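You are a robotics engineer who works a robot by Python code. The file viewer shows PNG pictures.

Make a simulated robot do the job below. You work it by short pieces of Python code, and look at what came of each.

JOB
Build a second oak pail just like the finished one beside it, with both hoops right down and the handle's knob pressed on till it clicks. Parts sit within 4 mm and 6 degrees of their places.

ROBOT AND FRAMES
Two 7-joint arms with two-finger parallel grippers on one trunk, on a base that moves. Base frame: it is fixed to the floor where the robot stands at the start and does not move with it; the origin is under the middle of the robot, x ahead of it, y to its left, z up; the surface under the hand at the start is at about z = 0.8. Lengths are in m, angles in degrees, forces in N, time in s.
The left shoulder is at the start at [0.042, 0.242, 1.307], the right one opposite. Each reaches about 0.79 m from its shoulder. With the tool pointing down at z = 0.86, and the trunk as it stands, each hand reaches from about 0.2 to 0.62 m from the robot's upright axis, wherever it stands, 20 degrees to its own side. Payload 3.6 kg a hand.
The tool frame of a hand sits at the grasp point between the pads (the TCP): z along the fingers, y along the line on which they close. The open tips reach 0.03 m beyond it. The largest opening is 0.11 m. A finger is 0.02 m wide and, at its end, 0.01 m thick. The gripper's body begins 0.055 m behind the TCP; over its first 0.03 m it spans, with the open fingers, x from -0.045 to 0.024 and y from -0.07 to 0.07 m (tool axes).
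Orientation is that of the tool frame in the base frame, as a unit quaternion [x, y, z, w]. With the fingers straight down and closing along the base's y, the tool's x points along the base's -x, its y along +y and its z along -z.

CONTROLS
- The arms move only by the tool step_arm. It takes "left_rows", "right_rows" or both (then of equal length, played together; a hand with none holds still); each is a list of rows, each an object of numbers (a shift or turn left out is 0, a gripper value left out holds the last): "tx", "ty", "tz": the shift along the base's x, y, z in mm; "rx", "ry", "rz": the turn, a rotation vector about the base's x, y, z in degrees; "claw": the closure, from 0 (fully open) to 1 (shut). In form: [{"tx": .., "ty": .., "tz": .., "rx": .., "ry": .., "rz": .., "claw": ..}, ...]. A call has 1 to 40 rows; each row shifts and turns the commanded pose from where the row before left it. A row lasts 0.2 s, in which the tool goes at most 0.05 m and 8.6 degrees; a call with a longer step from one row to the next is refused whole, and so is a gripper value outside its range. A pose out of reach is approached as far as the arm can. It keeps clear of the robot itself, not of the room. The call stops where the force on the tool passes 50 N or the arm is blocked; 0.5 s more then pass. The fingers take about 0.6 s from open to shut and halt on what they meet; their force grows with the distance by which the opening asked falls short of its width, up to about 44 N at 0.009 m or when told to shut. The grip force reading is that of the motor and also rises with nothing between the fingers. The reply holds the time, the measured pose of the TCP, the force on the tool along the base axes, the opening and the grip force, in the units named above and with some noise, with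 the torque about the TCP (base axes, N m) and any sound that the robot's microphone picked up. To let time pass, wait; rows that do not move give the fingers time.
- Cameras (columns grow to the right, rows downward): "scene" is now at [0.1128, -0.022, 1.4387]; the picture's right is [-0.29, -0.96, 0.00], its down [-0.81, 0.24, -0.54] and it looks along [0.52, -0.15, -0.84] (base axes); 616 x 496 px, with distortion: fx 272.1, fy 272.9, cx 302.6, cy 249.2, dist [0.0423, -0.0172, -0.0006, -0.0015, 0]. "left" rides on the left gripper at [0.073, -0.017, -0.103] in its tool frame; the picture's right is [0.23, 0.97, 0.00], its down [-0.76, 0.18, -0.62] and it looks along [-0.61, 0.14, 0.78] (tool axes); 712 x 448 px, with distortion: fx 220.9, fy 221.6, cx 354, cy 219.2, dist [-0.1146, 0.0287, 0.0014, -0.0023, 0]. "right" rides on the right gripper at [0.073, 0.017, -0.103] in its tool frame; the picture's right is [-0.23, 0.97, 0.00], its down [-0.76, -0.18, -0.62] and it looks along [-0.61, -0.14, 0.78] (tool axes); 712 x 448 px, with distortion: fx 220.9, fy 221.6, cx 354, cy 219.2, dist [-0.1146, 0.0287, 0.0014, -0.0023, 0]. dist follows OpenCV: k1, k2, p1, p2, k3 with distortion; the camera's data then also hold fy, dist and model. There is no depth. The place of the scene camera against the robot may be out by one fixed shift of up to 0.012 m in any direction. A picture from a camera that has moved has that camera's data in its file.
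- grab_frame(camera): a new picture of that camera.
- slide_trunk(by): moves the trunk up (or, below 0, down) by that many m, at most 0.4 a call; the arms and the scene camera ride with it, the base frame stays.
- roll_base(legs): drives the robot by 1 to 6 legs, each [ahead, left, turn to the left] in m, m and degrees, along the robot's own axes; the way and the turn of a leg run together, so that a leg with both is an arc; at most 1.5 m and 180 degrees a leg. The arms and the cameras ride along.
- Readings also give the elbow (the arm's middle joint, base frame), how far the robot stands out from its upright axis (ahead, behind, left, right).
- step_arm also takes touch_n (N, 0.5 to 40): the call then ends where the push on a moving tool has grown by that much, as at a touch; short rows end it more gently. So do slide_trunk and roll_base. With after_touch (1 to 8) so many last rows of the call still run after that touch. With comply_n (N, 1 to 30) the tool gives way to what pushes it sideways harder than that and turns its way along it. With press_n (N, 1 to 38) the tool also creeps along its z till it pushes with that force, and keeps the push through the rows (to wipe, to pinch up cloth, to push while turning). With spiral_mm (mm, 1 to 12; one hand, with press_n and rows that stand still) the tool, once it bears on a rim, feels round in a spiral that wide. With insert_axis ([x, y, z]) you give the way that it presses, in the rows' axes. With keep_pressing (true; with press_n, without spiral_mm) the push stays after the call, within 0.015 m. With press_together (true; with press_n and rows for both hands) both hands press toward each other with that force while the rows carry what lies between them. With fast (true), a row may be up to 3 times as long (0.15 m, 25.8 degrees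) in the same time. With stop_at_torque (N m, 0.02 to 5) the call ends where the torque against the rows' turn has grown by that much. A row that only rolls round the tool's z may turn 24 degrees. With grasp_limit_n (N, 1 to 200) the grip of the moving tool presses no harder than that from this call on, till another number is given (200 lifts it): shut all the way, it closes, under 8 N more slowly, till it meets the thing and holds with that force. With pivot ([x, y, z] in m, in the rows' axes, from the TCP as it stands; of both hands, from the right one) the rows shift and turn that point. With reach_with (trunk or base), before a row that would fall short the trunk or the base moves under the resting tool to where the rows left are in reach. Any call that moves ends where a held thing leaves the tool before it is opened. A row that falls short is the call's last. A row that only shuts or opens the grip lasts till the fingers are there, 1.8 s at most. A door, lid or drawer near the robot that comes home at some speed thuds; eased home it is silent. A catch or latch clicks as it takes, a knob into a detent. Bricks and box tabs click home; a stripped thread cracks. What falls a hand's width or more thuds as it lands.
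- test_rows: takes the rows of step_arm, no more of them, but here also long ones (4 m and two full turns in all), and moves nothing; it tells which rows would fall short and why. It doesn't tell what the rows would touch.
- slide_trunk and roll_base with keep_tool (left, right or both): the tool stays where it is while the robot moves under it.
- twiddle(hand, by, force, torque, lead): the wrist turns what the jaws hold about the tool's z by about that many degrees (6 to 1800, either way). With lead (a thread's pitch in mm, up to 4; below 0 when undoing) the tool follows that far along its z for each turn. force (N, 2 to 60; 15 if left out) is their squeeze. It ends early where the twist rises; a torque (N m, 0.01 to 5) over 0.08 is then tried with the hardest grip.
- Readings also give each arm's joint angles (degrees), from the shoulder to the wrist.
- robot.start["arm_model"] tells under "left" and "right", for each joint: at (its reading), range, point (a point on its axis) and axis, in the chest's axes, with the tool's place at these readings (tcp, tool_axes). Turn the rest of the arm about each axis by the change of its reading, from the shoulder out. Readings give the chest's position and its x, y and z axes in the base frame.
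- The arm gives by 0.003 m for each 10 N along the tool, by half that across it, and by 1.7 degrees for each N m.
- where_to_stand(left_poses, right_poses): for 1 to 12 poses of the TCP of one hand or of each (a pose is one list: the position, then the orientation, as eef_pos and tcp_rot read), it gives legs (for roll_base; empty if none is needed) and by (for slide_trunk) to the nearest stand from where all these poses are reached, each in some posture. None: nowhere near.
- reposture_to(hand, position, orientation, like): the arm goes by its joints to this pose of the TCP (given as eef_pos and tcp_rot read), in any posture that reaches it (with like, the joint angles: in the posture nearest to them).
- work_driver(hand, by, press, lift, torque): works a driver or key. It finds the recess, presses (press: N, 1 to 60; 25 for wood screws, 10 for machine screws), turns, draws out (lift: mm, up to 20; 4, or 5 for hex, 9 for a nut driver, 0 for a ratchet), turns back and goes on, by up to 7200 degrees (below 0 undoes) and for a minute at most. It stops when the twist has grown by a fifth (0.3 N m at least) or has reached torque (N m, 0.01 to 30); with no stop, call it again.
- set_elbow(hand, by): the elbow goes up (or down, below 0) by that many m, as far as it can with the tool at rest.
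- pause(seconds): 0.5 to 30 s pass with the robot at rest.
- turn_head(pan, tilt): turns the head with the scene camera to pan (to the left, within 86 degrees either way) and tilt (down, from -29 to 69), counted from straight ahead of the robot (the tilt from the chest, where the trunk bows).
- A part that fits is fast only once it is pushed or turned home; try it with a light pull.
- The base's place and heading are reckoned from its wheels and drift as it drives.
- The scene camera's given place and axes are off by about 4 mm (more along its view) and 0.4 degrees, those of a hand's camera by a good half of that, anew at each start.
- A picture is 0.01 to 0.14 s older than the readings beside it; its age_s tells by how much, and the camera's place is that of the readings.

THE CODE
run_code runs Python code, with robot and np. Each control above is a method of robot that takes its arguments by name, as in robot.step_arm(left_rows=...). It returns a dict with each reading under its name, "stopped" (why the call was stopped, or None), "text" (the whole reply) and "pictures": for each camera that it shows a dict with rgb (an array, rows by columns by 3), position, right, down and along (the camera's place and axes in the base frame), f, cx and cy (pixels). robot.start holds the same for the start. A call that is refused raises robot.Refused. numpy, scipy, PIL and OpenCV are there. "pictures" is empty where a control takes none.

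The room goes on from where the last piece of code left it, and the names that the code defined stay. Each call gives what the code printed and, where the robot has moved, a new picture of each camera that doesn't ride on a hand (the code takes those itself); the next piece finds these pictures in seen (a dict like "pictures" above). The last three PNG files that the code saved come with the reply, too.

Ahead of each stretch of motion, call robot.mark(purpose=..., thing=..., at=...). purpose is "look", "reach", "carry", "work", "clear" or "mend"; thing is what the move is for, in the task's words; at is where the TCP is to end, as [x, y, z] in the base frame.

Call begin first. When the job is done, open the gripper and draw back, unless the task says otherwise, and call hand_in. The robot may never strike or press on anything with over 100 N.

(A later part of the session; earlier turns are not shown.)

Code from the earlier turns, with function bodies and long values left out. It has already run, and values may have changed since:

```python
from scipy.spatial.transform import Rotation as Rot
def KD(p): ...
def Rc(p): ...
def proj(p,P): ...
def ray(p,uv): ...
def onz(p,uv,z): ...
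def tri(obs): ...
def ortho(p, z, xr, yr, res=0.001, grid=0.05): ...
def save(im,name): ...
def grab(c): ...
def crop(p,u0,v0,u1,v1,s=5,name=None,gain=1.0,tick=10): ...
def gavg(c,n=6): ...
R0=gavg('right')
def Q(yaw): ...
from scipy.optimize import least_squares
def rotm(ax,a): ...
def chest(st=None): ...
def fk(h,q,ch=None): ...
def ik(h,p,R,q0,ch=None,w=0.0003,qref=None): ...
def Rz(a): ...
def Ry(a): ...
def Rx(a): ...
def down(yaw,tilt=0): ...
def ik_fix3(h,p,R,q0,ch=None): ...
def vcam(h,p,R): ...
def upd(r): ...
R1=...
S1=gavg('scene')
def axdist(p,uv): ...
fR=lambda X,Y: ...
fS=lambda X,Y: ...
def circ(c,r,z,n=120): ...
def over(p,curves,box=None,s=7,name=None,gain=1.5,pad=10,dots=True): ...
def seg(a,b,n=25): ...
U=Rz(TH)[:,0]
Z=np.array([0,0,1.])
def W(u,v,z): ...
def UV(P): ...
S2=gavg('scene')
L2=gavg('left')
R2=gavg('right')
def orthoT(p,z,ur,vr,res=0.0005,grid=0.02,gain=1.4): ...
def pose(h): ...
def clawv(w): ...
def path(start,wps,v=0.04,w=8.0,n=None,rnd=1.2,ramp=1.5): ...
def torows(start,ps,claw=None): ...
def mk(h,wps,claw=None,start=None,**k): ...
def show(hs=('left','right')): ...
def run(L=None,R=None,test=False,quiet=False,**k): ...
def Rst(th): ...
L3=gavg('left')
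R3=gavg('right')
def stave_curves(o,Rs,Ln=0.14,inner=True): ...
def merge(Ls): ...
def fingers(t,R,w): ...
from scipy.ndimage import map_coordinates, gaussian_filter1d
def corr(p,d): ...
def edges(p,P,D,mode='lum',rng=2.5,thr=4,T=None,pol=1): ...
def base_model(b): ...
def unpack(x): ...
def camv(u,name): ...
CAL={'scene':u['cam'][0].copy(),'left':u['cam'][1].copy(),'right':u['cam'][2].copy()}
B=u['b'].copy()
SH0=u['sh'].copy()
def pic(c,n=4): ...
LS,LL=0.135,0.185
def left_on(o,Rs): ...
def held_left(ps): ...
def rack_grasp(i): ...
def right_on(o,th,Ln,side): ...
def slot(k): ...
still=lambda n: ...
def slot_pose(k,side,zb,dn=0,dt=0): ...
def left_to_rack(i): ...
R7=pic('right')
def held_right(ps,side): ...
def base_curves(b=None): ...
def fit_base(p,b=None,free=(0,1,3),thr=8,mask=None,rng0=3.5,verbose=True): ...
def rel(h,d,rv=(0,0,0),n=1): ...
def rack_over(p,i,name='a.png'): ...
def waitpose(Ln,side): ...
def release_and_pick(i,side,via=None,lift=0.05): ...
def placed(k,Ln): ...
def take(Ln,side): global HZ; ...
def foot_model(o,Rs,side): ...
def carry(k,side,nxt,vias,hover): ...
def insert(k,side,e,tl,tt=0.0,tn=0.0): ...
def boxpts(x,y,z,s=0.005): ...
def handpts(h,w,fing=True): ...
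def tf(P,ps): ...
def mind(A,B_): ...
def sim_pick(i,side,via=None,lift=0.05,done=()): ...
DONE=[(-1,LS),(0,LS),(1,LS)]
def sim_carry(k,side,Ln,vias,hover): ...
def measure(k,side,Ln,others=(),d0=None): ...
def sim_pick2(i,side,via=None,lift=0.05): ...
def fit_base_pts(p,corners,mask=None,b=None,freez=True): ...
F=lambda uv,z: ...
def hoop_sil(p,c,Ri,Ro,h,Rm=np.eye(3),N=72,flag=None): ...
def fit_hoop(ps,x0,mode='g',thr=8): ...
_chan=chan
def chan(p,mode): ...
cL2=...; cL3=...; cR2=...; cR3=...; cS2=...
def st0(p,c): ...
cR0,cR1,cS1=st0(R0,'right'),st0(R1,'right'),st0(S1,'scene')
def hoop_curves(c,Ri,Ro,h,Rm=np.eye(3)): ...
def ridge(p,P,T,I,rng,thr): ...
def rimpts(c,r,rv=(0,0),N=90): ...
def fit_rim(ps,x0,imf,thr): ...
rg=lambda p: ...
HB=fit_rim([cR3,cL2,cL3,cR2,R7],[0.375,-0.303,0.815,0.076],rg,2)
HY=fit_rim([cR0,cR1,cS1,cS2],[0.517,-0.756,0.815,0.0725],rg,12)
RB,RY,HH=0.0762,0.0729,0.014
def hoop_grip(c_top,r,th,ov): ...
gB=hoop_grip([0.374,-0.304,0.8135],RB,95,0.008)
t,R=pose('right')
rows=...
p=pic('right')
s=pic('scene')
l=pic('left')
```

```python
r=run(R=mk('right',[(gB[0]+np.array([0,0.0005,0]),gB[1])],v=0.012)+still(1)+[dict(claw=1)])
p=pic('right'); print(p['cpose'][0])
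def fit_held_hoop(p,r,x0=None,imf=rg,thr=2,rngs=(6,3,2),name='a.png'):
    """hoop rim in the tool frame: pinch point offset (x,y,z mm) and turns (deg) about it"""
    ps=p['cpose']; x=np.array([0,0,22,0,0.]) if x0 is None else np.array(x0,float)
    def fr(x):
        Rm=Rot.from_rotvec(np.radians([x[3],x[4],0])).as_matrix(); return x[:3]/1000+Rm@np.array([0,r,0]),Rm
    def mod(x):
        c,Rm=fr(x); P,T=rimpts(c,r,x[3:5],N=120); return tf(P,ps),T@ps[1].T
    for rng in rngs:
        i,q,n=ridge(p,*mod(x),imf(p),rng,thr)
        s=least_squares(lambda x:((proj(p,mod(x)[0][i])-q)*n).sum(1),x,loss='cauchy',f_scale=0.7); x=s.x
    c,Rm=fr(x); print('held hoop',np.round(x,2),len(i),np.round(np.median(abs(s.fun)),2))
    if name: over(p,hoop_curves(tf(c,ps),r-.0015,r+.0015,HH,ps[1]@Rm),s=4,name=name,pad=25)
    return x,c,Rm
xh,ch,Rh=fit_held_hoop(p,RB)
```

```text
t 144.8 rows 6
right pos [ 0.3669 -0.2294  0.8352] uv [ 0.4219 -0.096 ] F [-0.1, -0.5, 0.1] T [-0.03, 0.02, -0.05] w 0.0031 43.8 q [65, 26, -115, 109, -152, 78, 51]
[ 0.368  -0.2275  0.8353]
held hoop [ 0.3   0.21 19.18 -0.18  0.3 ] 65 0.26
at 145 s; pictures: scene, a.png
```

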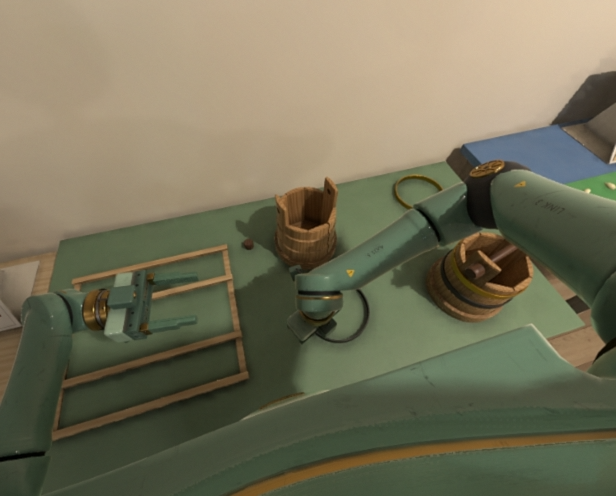

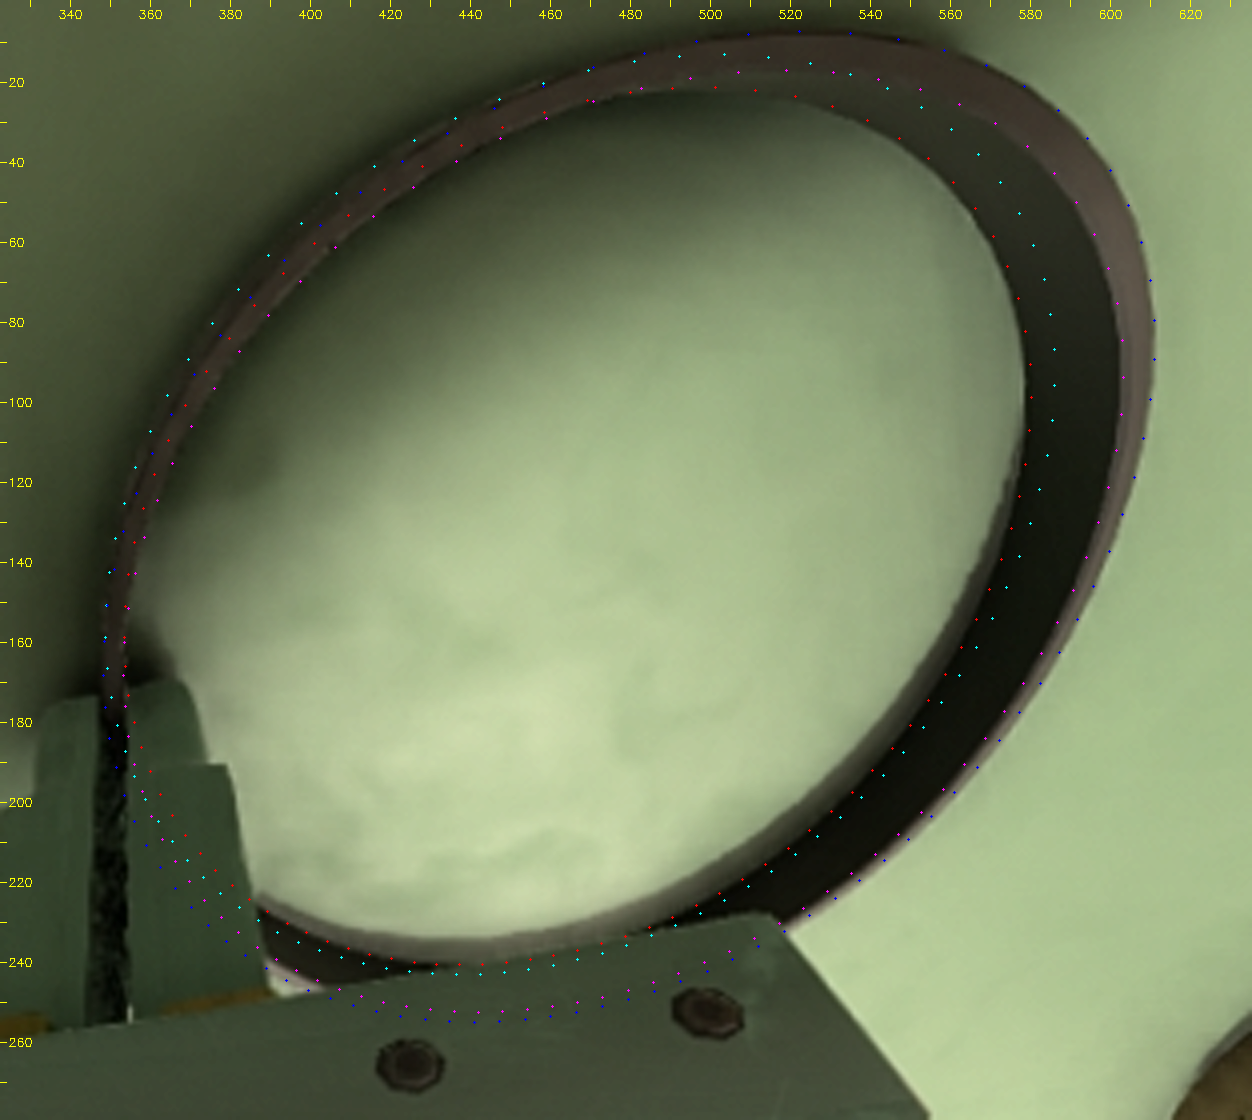

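```python
CP=np.array([0.5778,-0.3598])
def hoop_at(r,th,ztcp,c=None): c=CP if c is None else c; return np.r_[c,ztcp]+r*Rz(th)[:,0],down(th+90)
t,R=pose('right'); tg=hoop_at(RB,125.3,1.055)
robot.mark(purpose='carry',thing='black hoop',at=hoop_at(RB,125.3,0.98)[0].tolist())
run(R=mk('right',[(t+0.03*Z,R,0.015),(t+0.19*Z+0.02*U,down(200))],v=0.035))
p=pic('right'); xh,ch,Rh=fit_held_hoop(p,RB,xh,rngs=(12,5,2))
assert abs(xh[3])<4 and abs(xh[4])<4
run(R=mk('right',[(t+0.228*Z+0.04*U,down(205)),tg],v=0.03))
p=pic('right'); s=pic('scene'); l=pic('left'); xh,ch,Rh=fit_held_hoop(p,RB,xh)
def pail_curves(): return [circ(CP,0.07,0.948),circ(CP,0.07,0.998)]
ps=p['cpose']; HC=hoop_curves(tf(ch,ps),RB-.0015,RB+.0015,HH,ps[1]@Rh); print(tf(ch,ps),(ps[1]@Rh)[:,2])
over(p,pail_curves()+HC[:1],s=4,name='a.png',pad=25); over(s,pail_curves()+HC[1::2],s=9,name='b.png',pad=18); over(l,pail_curves()+HC[1::2],s=8,name='c.png',pad=18)
```

```text
t 147.1 rows 9
right pos [ 0.3857 -0.2329  1.025 ] uv [ 0.4408 -0.0931] F [-0.1, 0.5, -2.8] T [0.16, 0.06, -0.01] w 0.0031 43.9 q [91, 30, -107, 129, -131, 93, 35]
held hoop [ 1.12 -0.42 15.41  2.11 -0.01] 50 0.34
t 149.3 rows 8
right pos [ 0.5361 -0.3017  1.0555] uv [ 0.6055 -0.1086] F [-0.4, 0.8, -2.2] T [0.1, 0.13, 0.01] w 0.0029 44.2 q [97, 27, -106, 96, -115, 89, -12]
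held hoop [ 0.71  1.9  23.52 -0.1   0.21] 33 0.33
[ 0.5836 -0.3648  1.0322] [ 0.0115  0.0048 -0.9999]
at 149 s; pictures: scene, a.png, b.png, c.png
```

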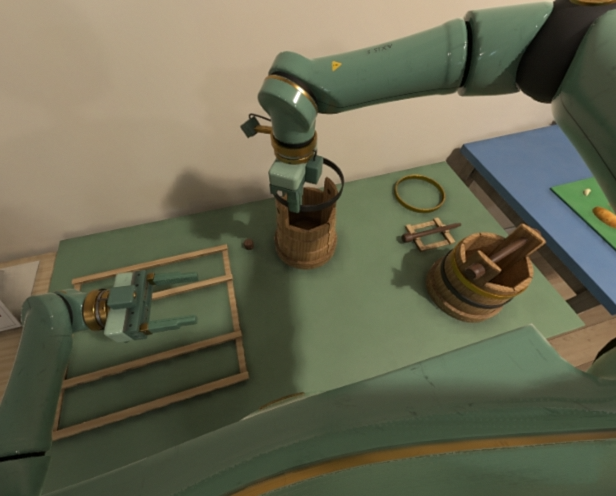

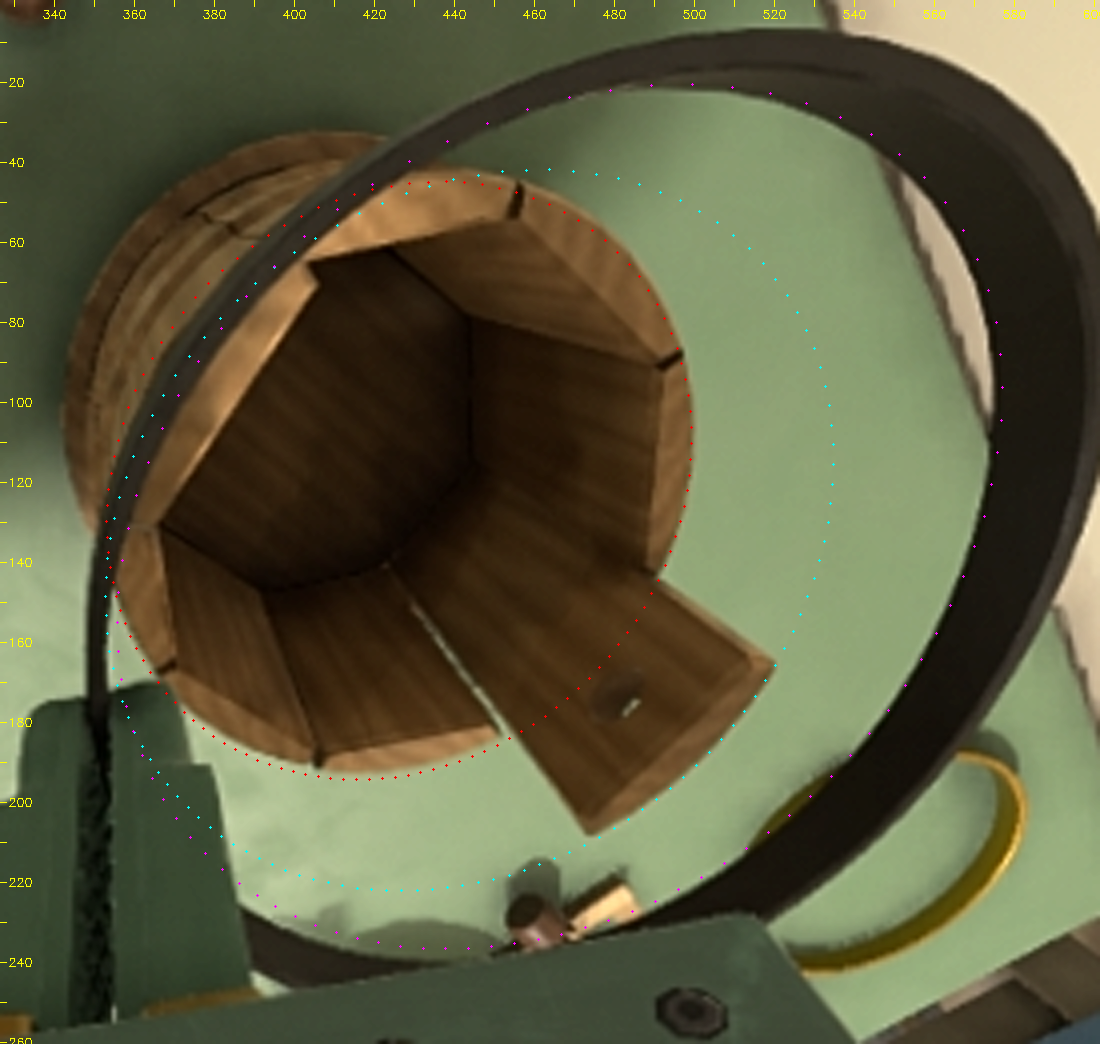

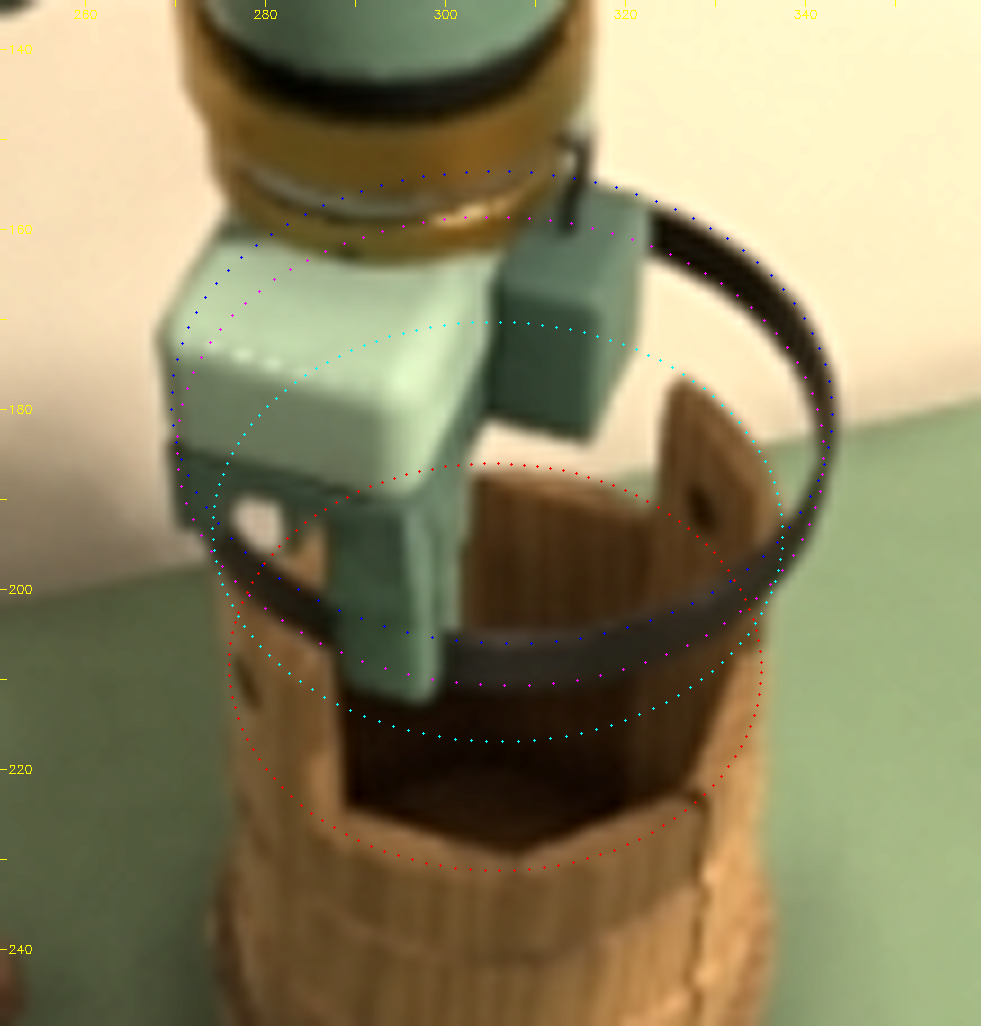

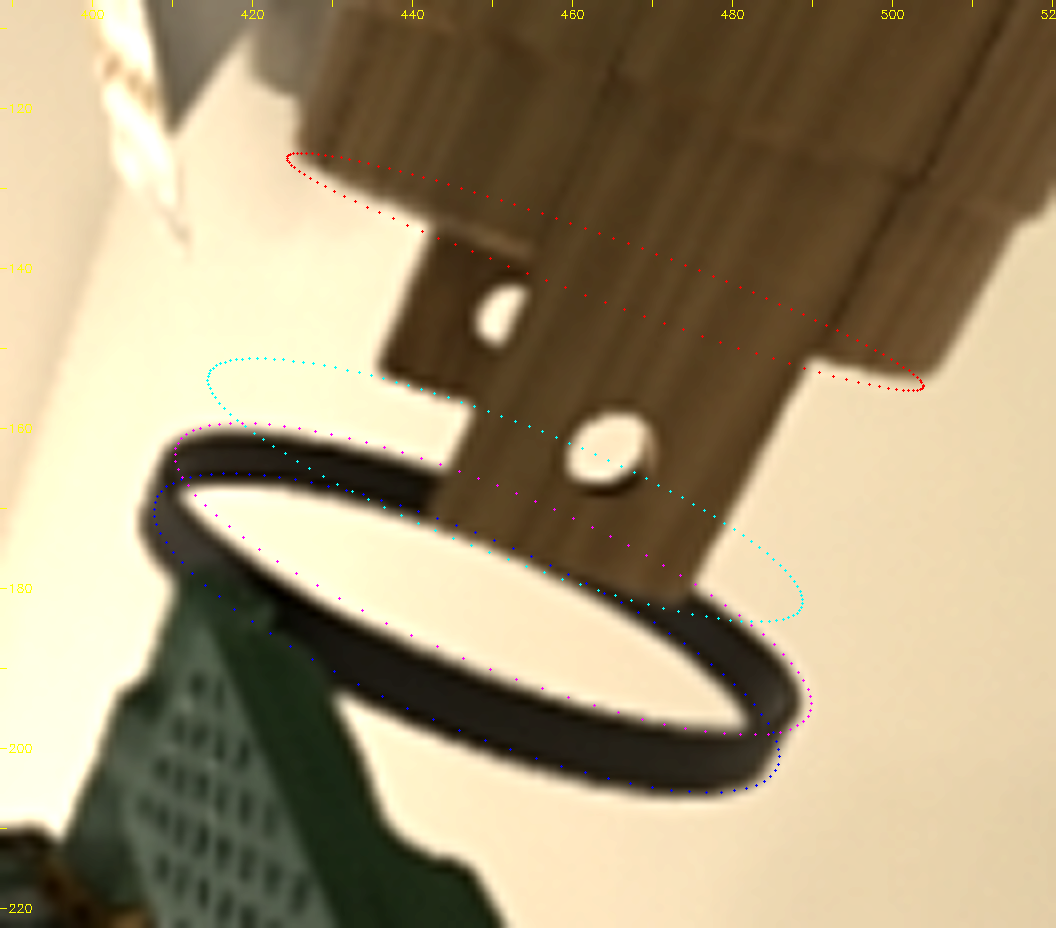

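```python
def fit_held_sil(p,r,x0,mode='g',thr=8,rngs=(5,2.5,1.5),mask=None):
    ps=p['cpose']; x=np.array(x0,float)
    def fr(x):
        Rm=Rot.from_rotvec(np.radians([x[3],x[4],0])).as_matrix(); return x[:3]/1000+Rm@np.array([0,r,0]),Rm
    def mod(x,fl=None):
        c,Rm=fr(x); Rw=ps[1]@Rm@np.diag([1,-1,-1.]); cb=tf(c,ps)-HH*Rw[:,2]; return hoop_sil(p,cb,r-.0015,r+.0015,HH,Rw,N=120,flag=fl)
    for rng in rngs:
        P,D,T,fl=mod(x); i,q,n=edges(p,P,D,mode,rng=rng,thr=thr,T=T)
        s=least_squares(lambda x:np.r_[((proj(p,mod(x,fl)[0][i])-q)*n).sum(1),x[1]*2],x,loss='cauchy',f_scale=0.5); x=s.x
    c,Rm=fr(x); print('held',np.round(x,2),len(i),np.round(np.median(abs(s.fun)),2),'centre',tf(c,ps),'normal',(ps[1]@Rm)[:,2]); return x,c,Rm
xh,ch,Rh=fit_held_sil(p,RB,[0.3,0.2,20,0.6,0.3])
xh2,_,_=fit_held_sil(p,0.0768,[0.3,0.2,20,0.6,0.3])
def fit_top(p,c0=None,z=0.9465,R_=0.0695,ears=True):
    c=np.r_[CP if c0 is None else c0,z]
    def mod(c):
        a=np.radians(np.arange(0,360,3.)); n=np.c_[np.cos(a),np.sin(a),0*a]; ear=abs(((np.degrees(a)-80.3+90)%180)-90)
        ok=(abs(ear-22.5)>4)&(((p['position']-(c+R_*n))*n).sum(1)<0); return c+R_*n+np.outer(ear<22.5,[0,0,0.05]),-n,np.c_[-n[:,1],n[:,0],0*a],ok
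    for rng in (4,2):
        P,D,T,ok=mod(c); i,q,n=edges(p,P,D,'wood',rng=rng,thr=5,T=T); k=ok[i]; i,q,n=i[k],q[k],n[k]
        s=least_squares(lambda x:((proj(p,mod(c+np.r_[x,0]/1000)[0][i])-q)*n).sum(1),np.zeros(2),loss='cauchy',f_scale=0.7); c=c+np.r_[s.x,0]/1000
    print('top',c,len(i),np.round(np.median(abs(s.fun)),2)); return c
ct=fit_top(p)
ps=p['cpose']; HC=hoop_curves(tf(ch,ps),RB-.0015,RB+.0015,HH,ps[1]@Rh)
over(p,[circ(ct,0.0695,0.9465),circ(ct,0.0695,0.9965)]+HC[::3],s=4,name='a.png',pad=25); over(s,pail_curves()+HC[1::2],s=9,name='b.png',pad=18); over(l,pail_curves()+HC[1::2],s=8,name='c.png',pad=18)
```

```text
held [ 0.79  0.03 19.18  0.86  0.23] 161 0.29 centre [ 0.5826 -0.3632  1.0352] normal [ 0.0022  0.0186 -0.9998]
held [ 0.03 -0.12 21.01  0.83 -0.17] 138 0.17 centre [ 0.5822 -0.364   1.0334] normal [-0.0033  0.0141 -0.9999]
top [ 0.5792 -0.361   0.9465] 75 0.42
at 149 s; pictures: a.png, b.png, c.png
```

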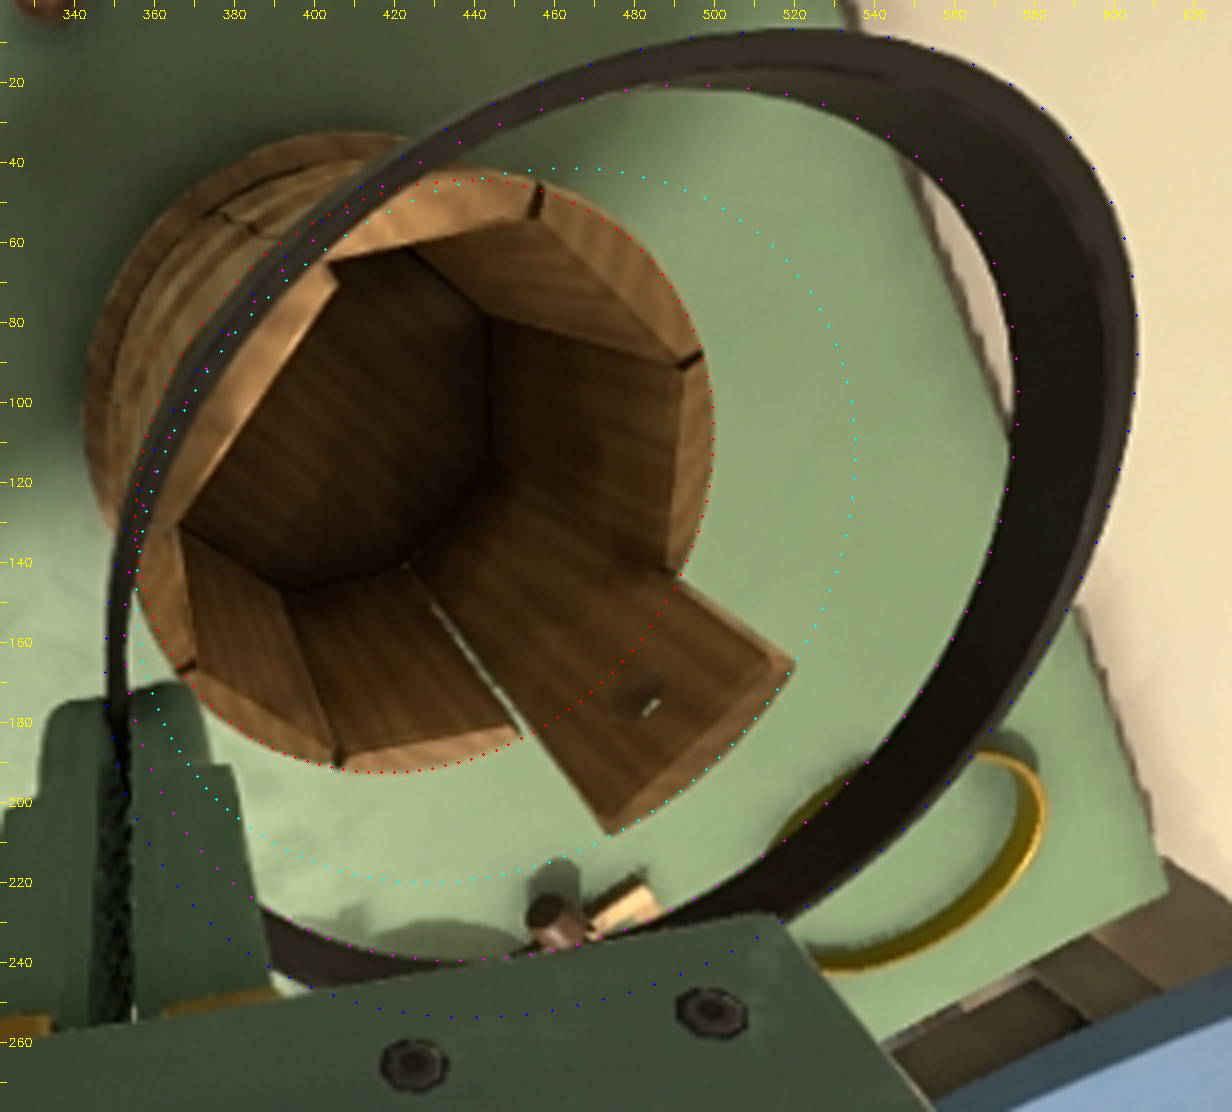

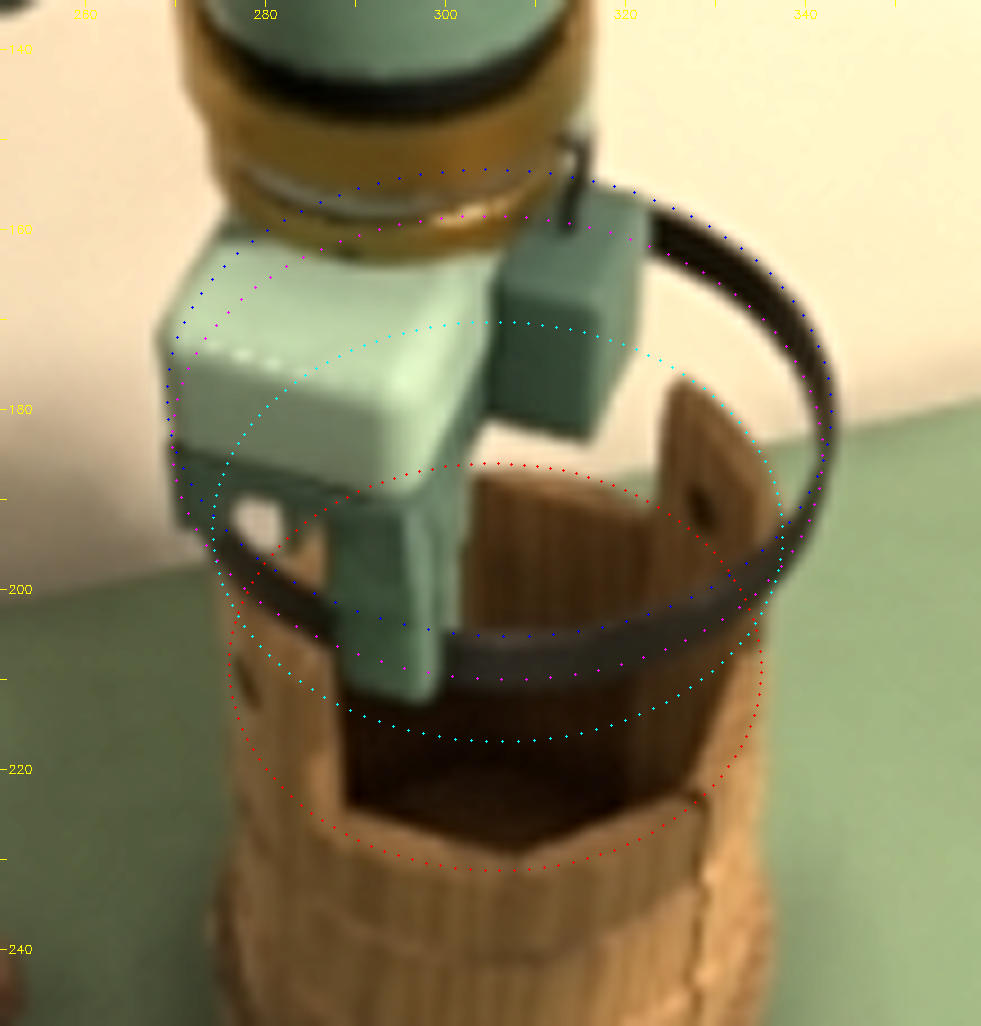

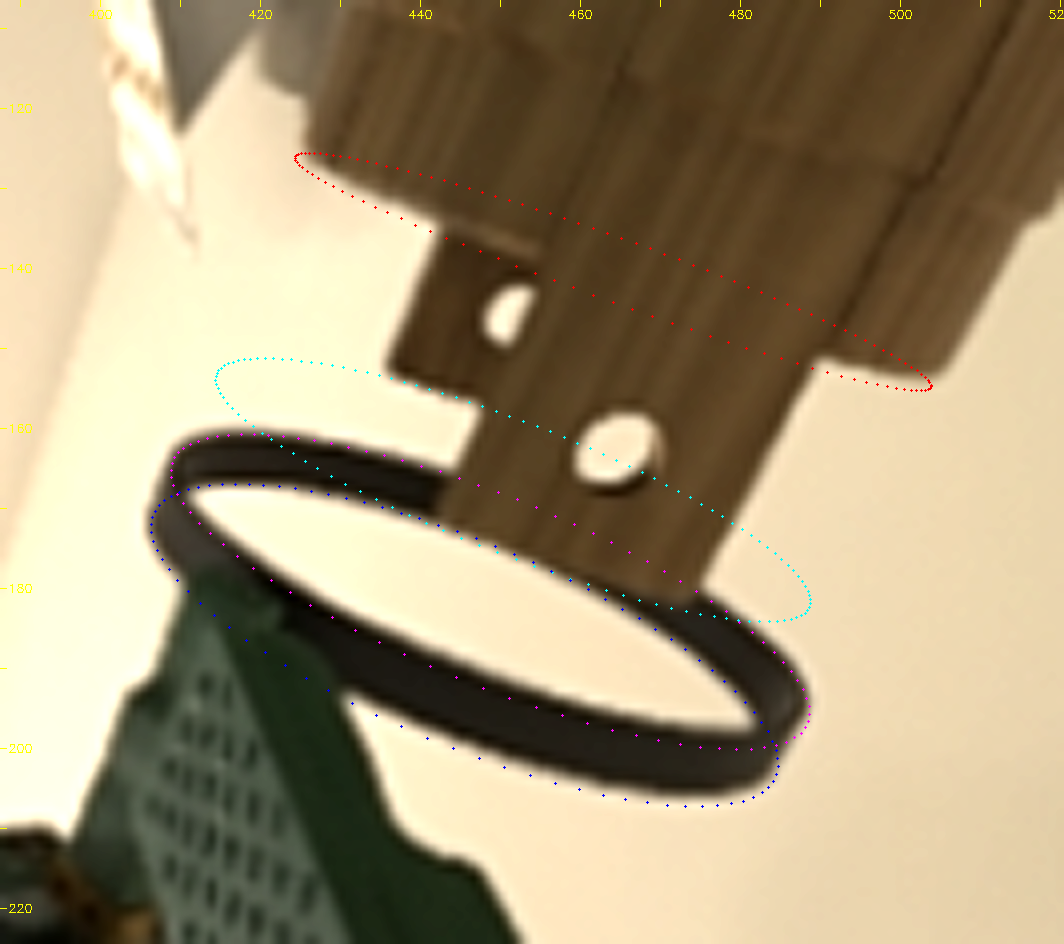

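```python
RB=0.0768
rv=np.cross([0.0033,-0.0141,1],Z)*57.3*0.7
r=run(R=rel('right',(-0.0028,0.003,-0.012),rv,2)+rel('right',(0,0,-0.0625),n=9),touch_n=4)
p=pic('right'); s=pic('scene'); l=pic('left')
xh,ch,Rh=fit_held_sil(p,RB,xh2); ct=fit_top(p)
ps=p['cpose']; HC=hoop_curves(tf(ch,ps),RB-.0015,RB+.0015,HH,ps[1]@Rh)
over(p,[circ(ct,0.0695,0.9465),circ(ct,0.0695,0.9965)]+HC[::3],box=(320,0,650,260),s=4,name='a.png'); crop(s,260,160,355,275,9,'b.png',1.5); crop(l,400,70,540,200,8,'c.png',1.5)
```

```text
t 152.7 rows 11
right pos [ 0.5317 -0.3001  0.9819] uv [ 0.6008 -0.1085] F [-0.6, -0.2, -1.8] T [0.14, 0.1, -0.03] w 0.0031 44.2 q [89, 25, -109, 92, -119, 82, -9]
held [ 0.02 -0.11 20.96  0.86 -0.18] 116 0.15 centre [ 0.5772 -0.361   0.9606] normal [-0.0043  0.0069 -1.    ]
top [ 0.5797 -0.3604  0.9465] 61 0.37
at 153 s; pictures: scene, a.png, b.png, c.png
```

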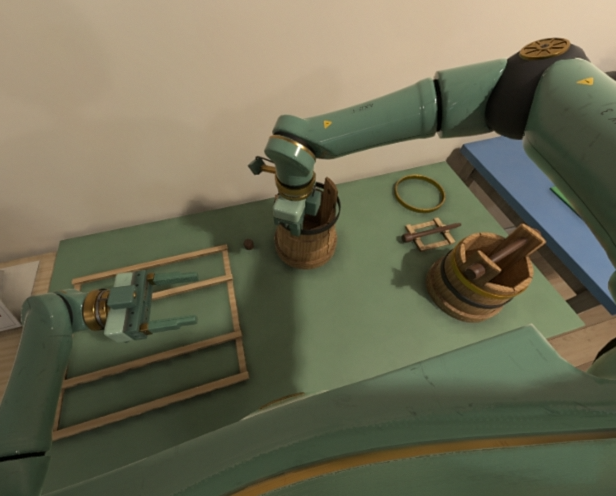

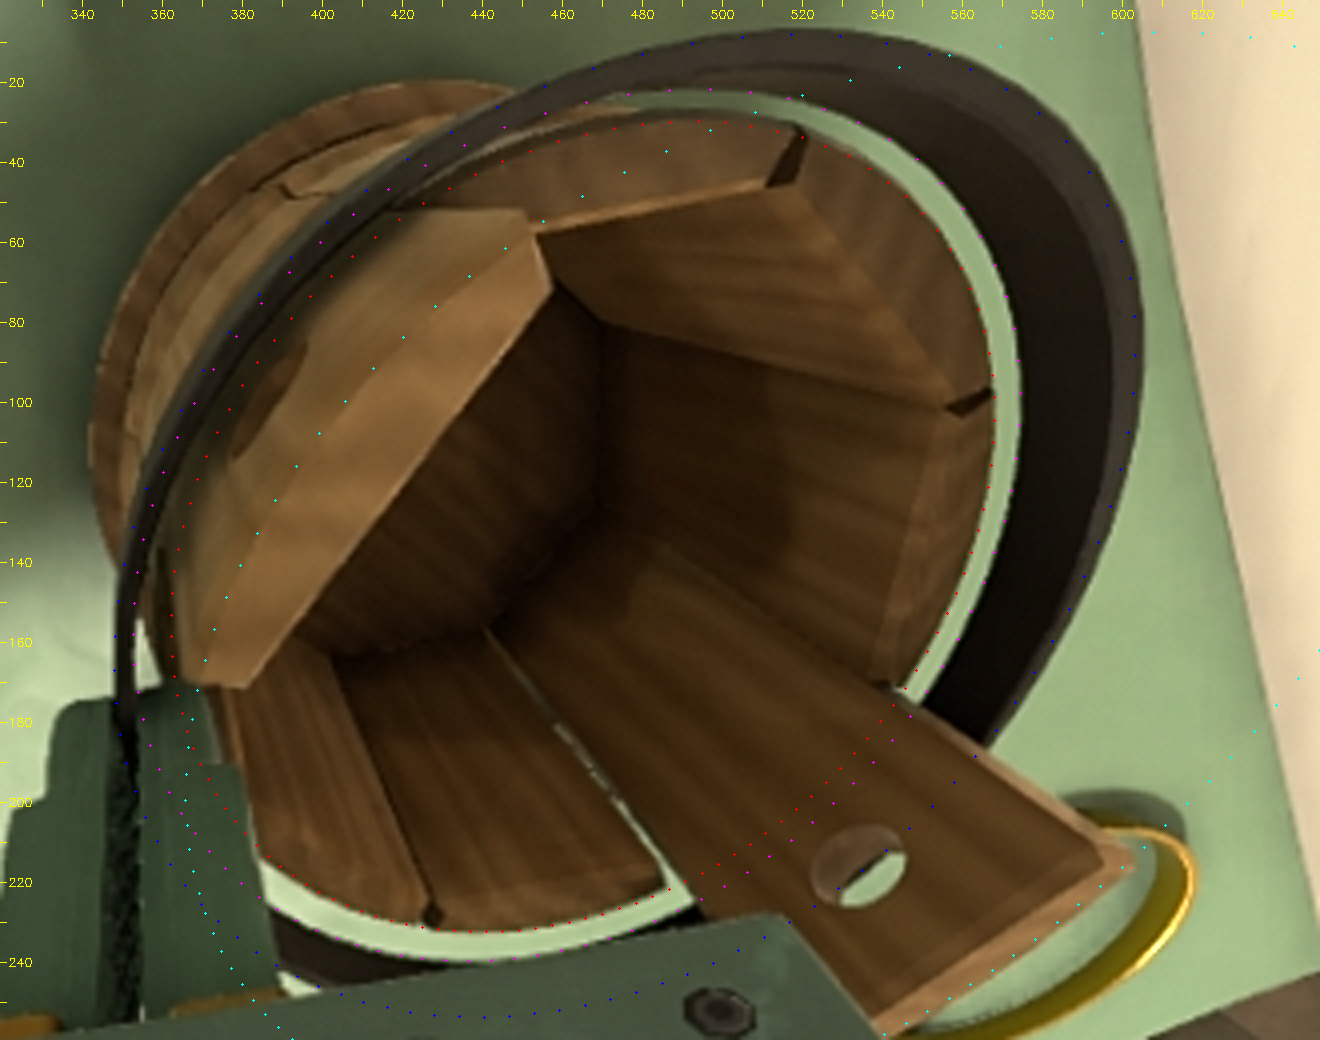

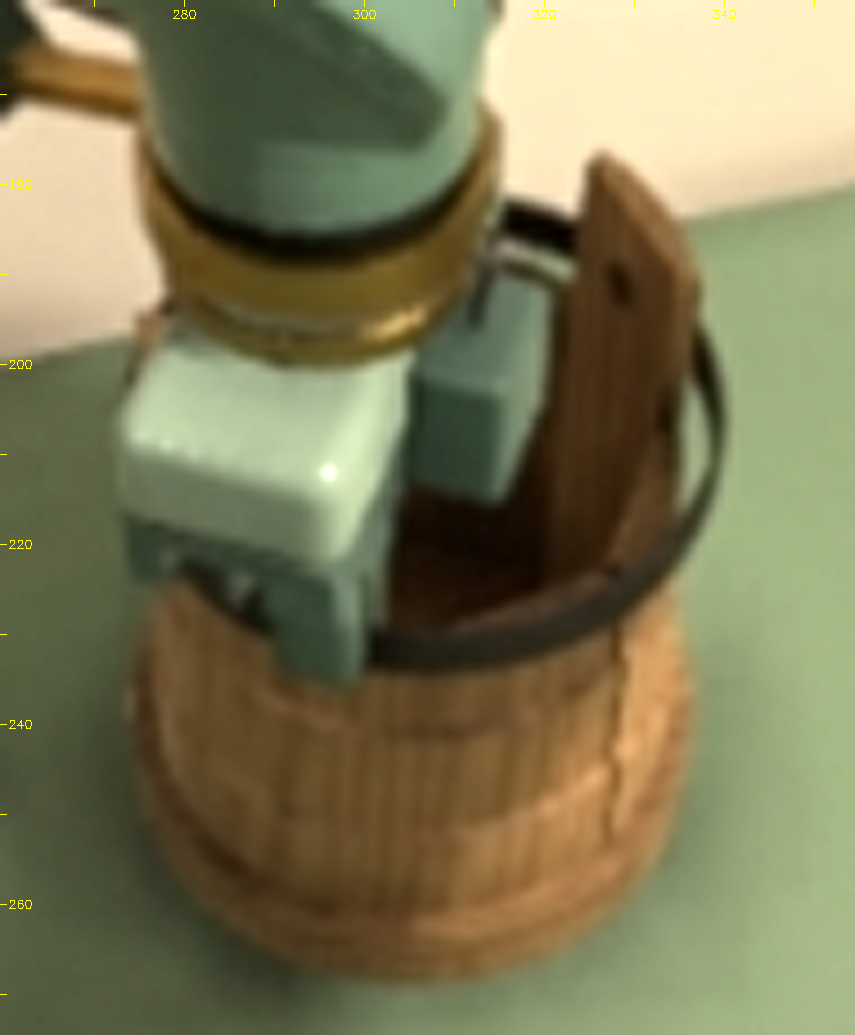

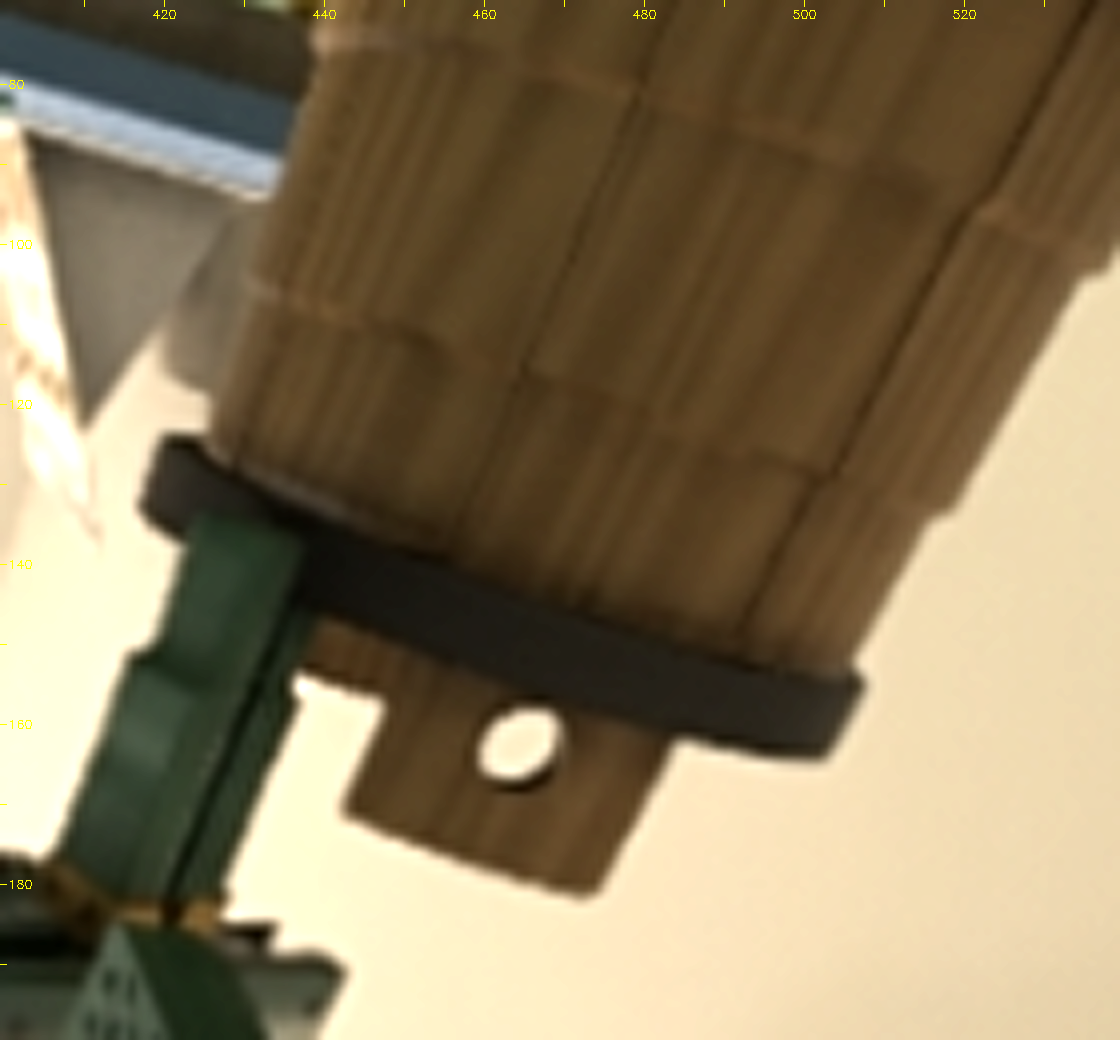

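```python
r=run(R=rel('right',(0.0022,0.0005,-0.0035),n=2),touch_n=3)
p=pic('right'); xh,ch,Rh=fit_held_sil(p,RB,xh); ct=fit_top(p); d=tf(ch,p['cpose'])-ct; print(d)
assert np.hypot(*d[:2])<0.0018
robot.mark(purpose='clear',thing='black hoop',at=(pose('right')[0]).tolist())
r=run(R=[dict(claw=clawv(0.035))]); print(r['text'])
p=pic('right'); s=pic('scene'); l=pic('left')
crop(p,320,0,650,260,4,'a.png',1.5); over(s,[circ(CP,0.078,0.871),circ(CP,0.078,0.885)],box=(260,160,355,275),s=9,name='b.png'); over(l,[circ(CP,0.078,0.871),circ(CP,0.078,0.885)],box=(400,0,600,200),s=6,name='c.png')
```

```text
t 153.5 rows 2
right pos [ 0.535 -0.297  0.977] uv [ 0.6029 -0.1045] F [0.3, -0.3, -2.7] T [0.1, 0.11, -0.01] w 0.0031 44.1 q [88, 24, -109, 91, -120, 82, -9]
held [ 0.02 -0.11 20.78  0.89 -0.22] 123 0.23 centre [ 0.5793 -0.3592  0.9566] normal [-0.004   0.0052 -1.    ]
top [ 0.5791 -0.3601  0.9465] 60 0.41
[0.0002 0.0009 0.0101]
t 154.0 rows 1
right pos [ 0.5354 -0.297   0.9766] uv [ 0.6033 -0.1044] F [-0.4, -0.3, 0.1] T [0.01, 0.0, -0.01] w 0.0351 0.0 q [88, 24, -109, 91, -119, 82, -9]
t: 154.0
left_eef_pos: [0.5177, -0.0333, 0.9726]
left_tcp_rot: [0.623, 0.399, -0.569, 0.361]
left_ft_force: [-0.8, 0.0, -0.2]
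left_mean force: [0.0, 0.15, 0.23]
left_torque: [0.04, -0.01, -0.01]
left_grip_width: 0.0738
left_gripper_force: 0.0
left_joint angles: [8.3, 20.3, -7.3, 87.5, 140.9, -110.1, -54.3]
left_elbow: [0.3321, 0.2501, 1.0183]
right_eef_pos: [0.5354, -0.297, 0.9766]
right_tcp_rot: [0.952, 0.306, 0.002, 0.002]
right_ft_force: [-0.4, -0.3, 0.1]
right_mean force: [-0.12, 0.09, -0.71]
right_torque: [0.01, 0.0, -0.01]
right_grip_width: 0.0351
right_gripper_force: 0.0
right_joint angles: [88.3, 24.3, -108.8, 91.1, -119.4, 82.0, -9.1]
right_elbow: [0.3365, -0.4868, 1.2727]
right joints allow a turn about the tool's z of: [200.0, -170.0]
trunk travel left (down, up): [-0.423, 0.34]
robot x, y, heading: [0.1244, -0.0506, -18.7]
stands out: [0.544, 0.314, 0.409, 0.417]
chest position: [0.1516, -0.0566, 1.3087]
chest axes: [[0.946, -0.3184, -0.0604], [0.319, 0.9478, -0.0001], [0.0573, -0.0192, 0.9982]]
head pan, tilt: [-16.6, 57.2]
at 154 s; pictures: scene, a.png, b.png, c.png
```

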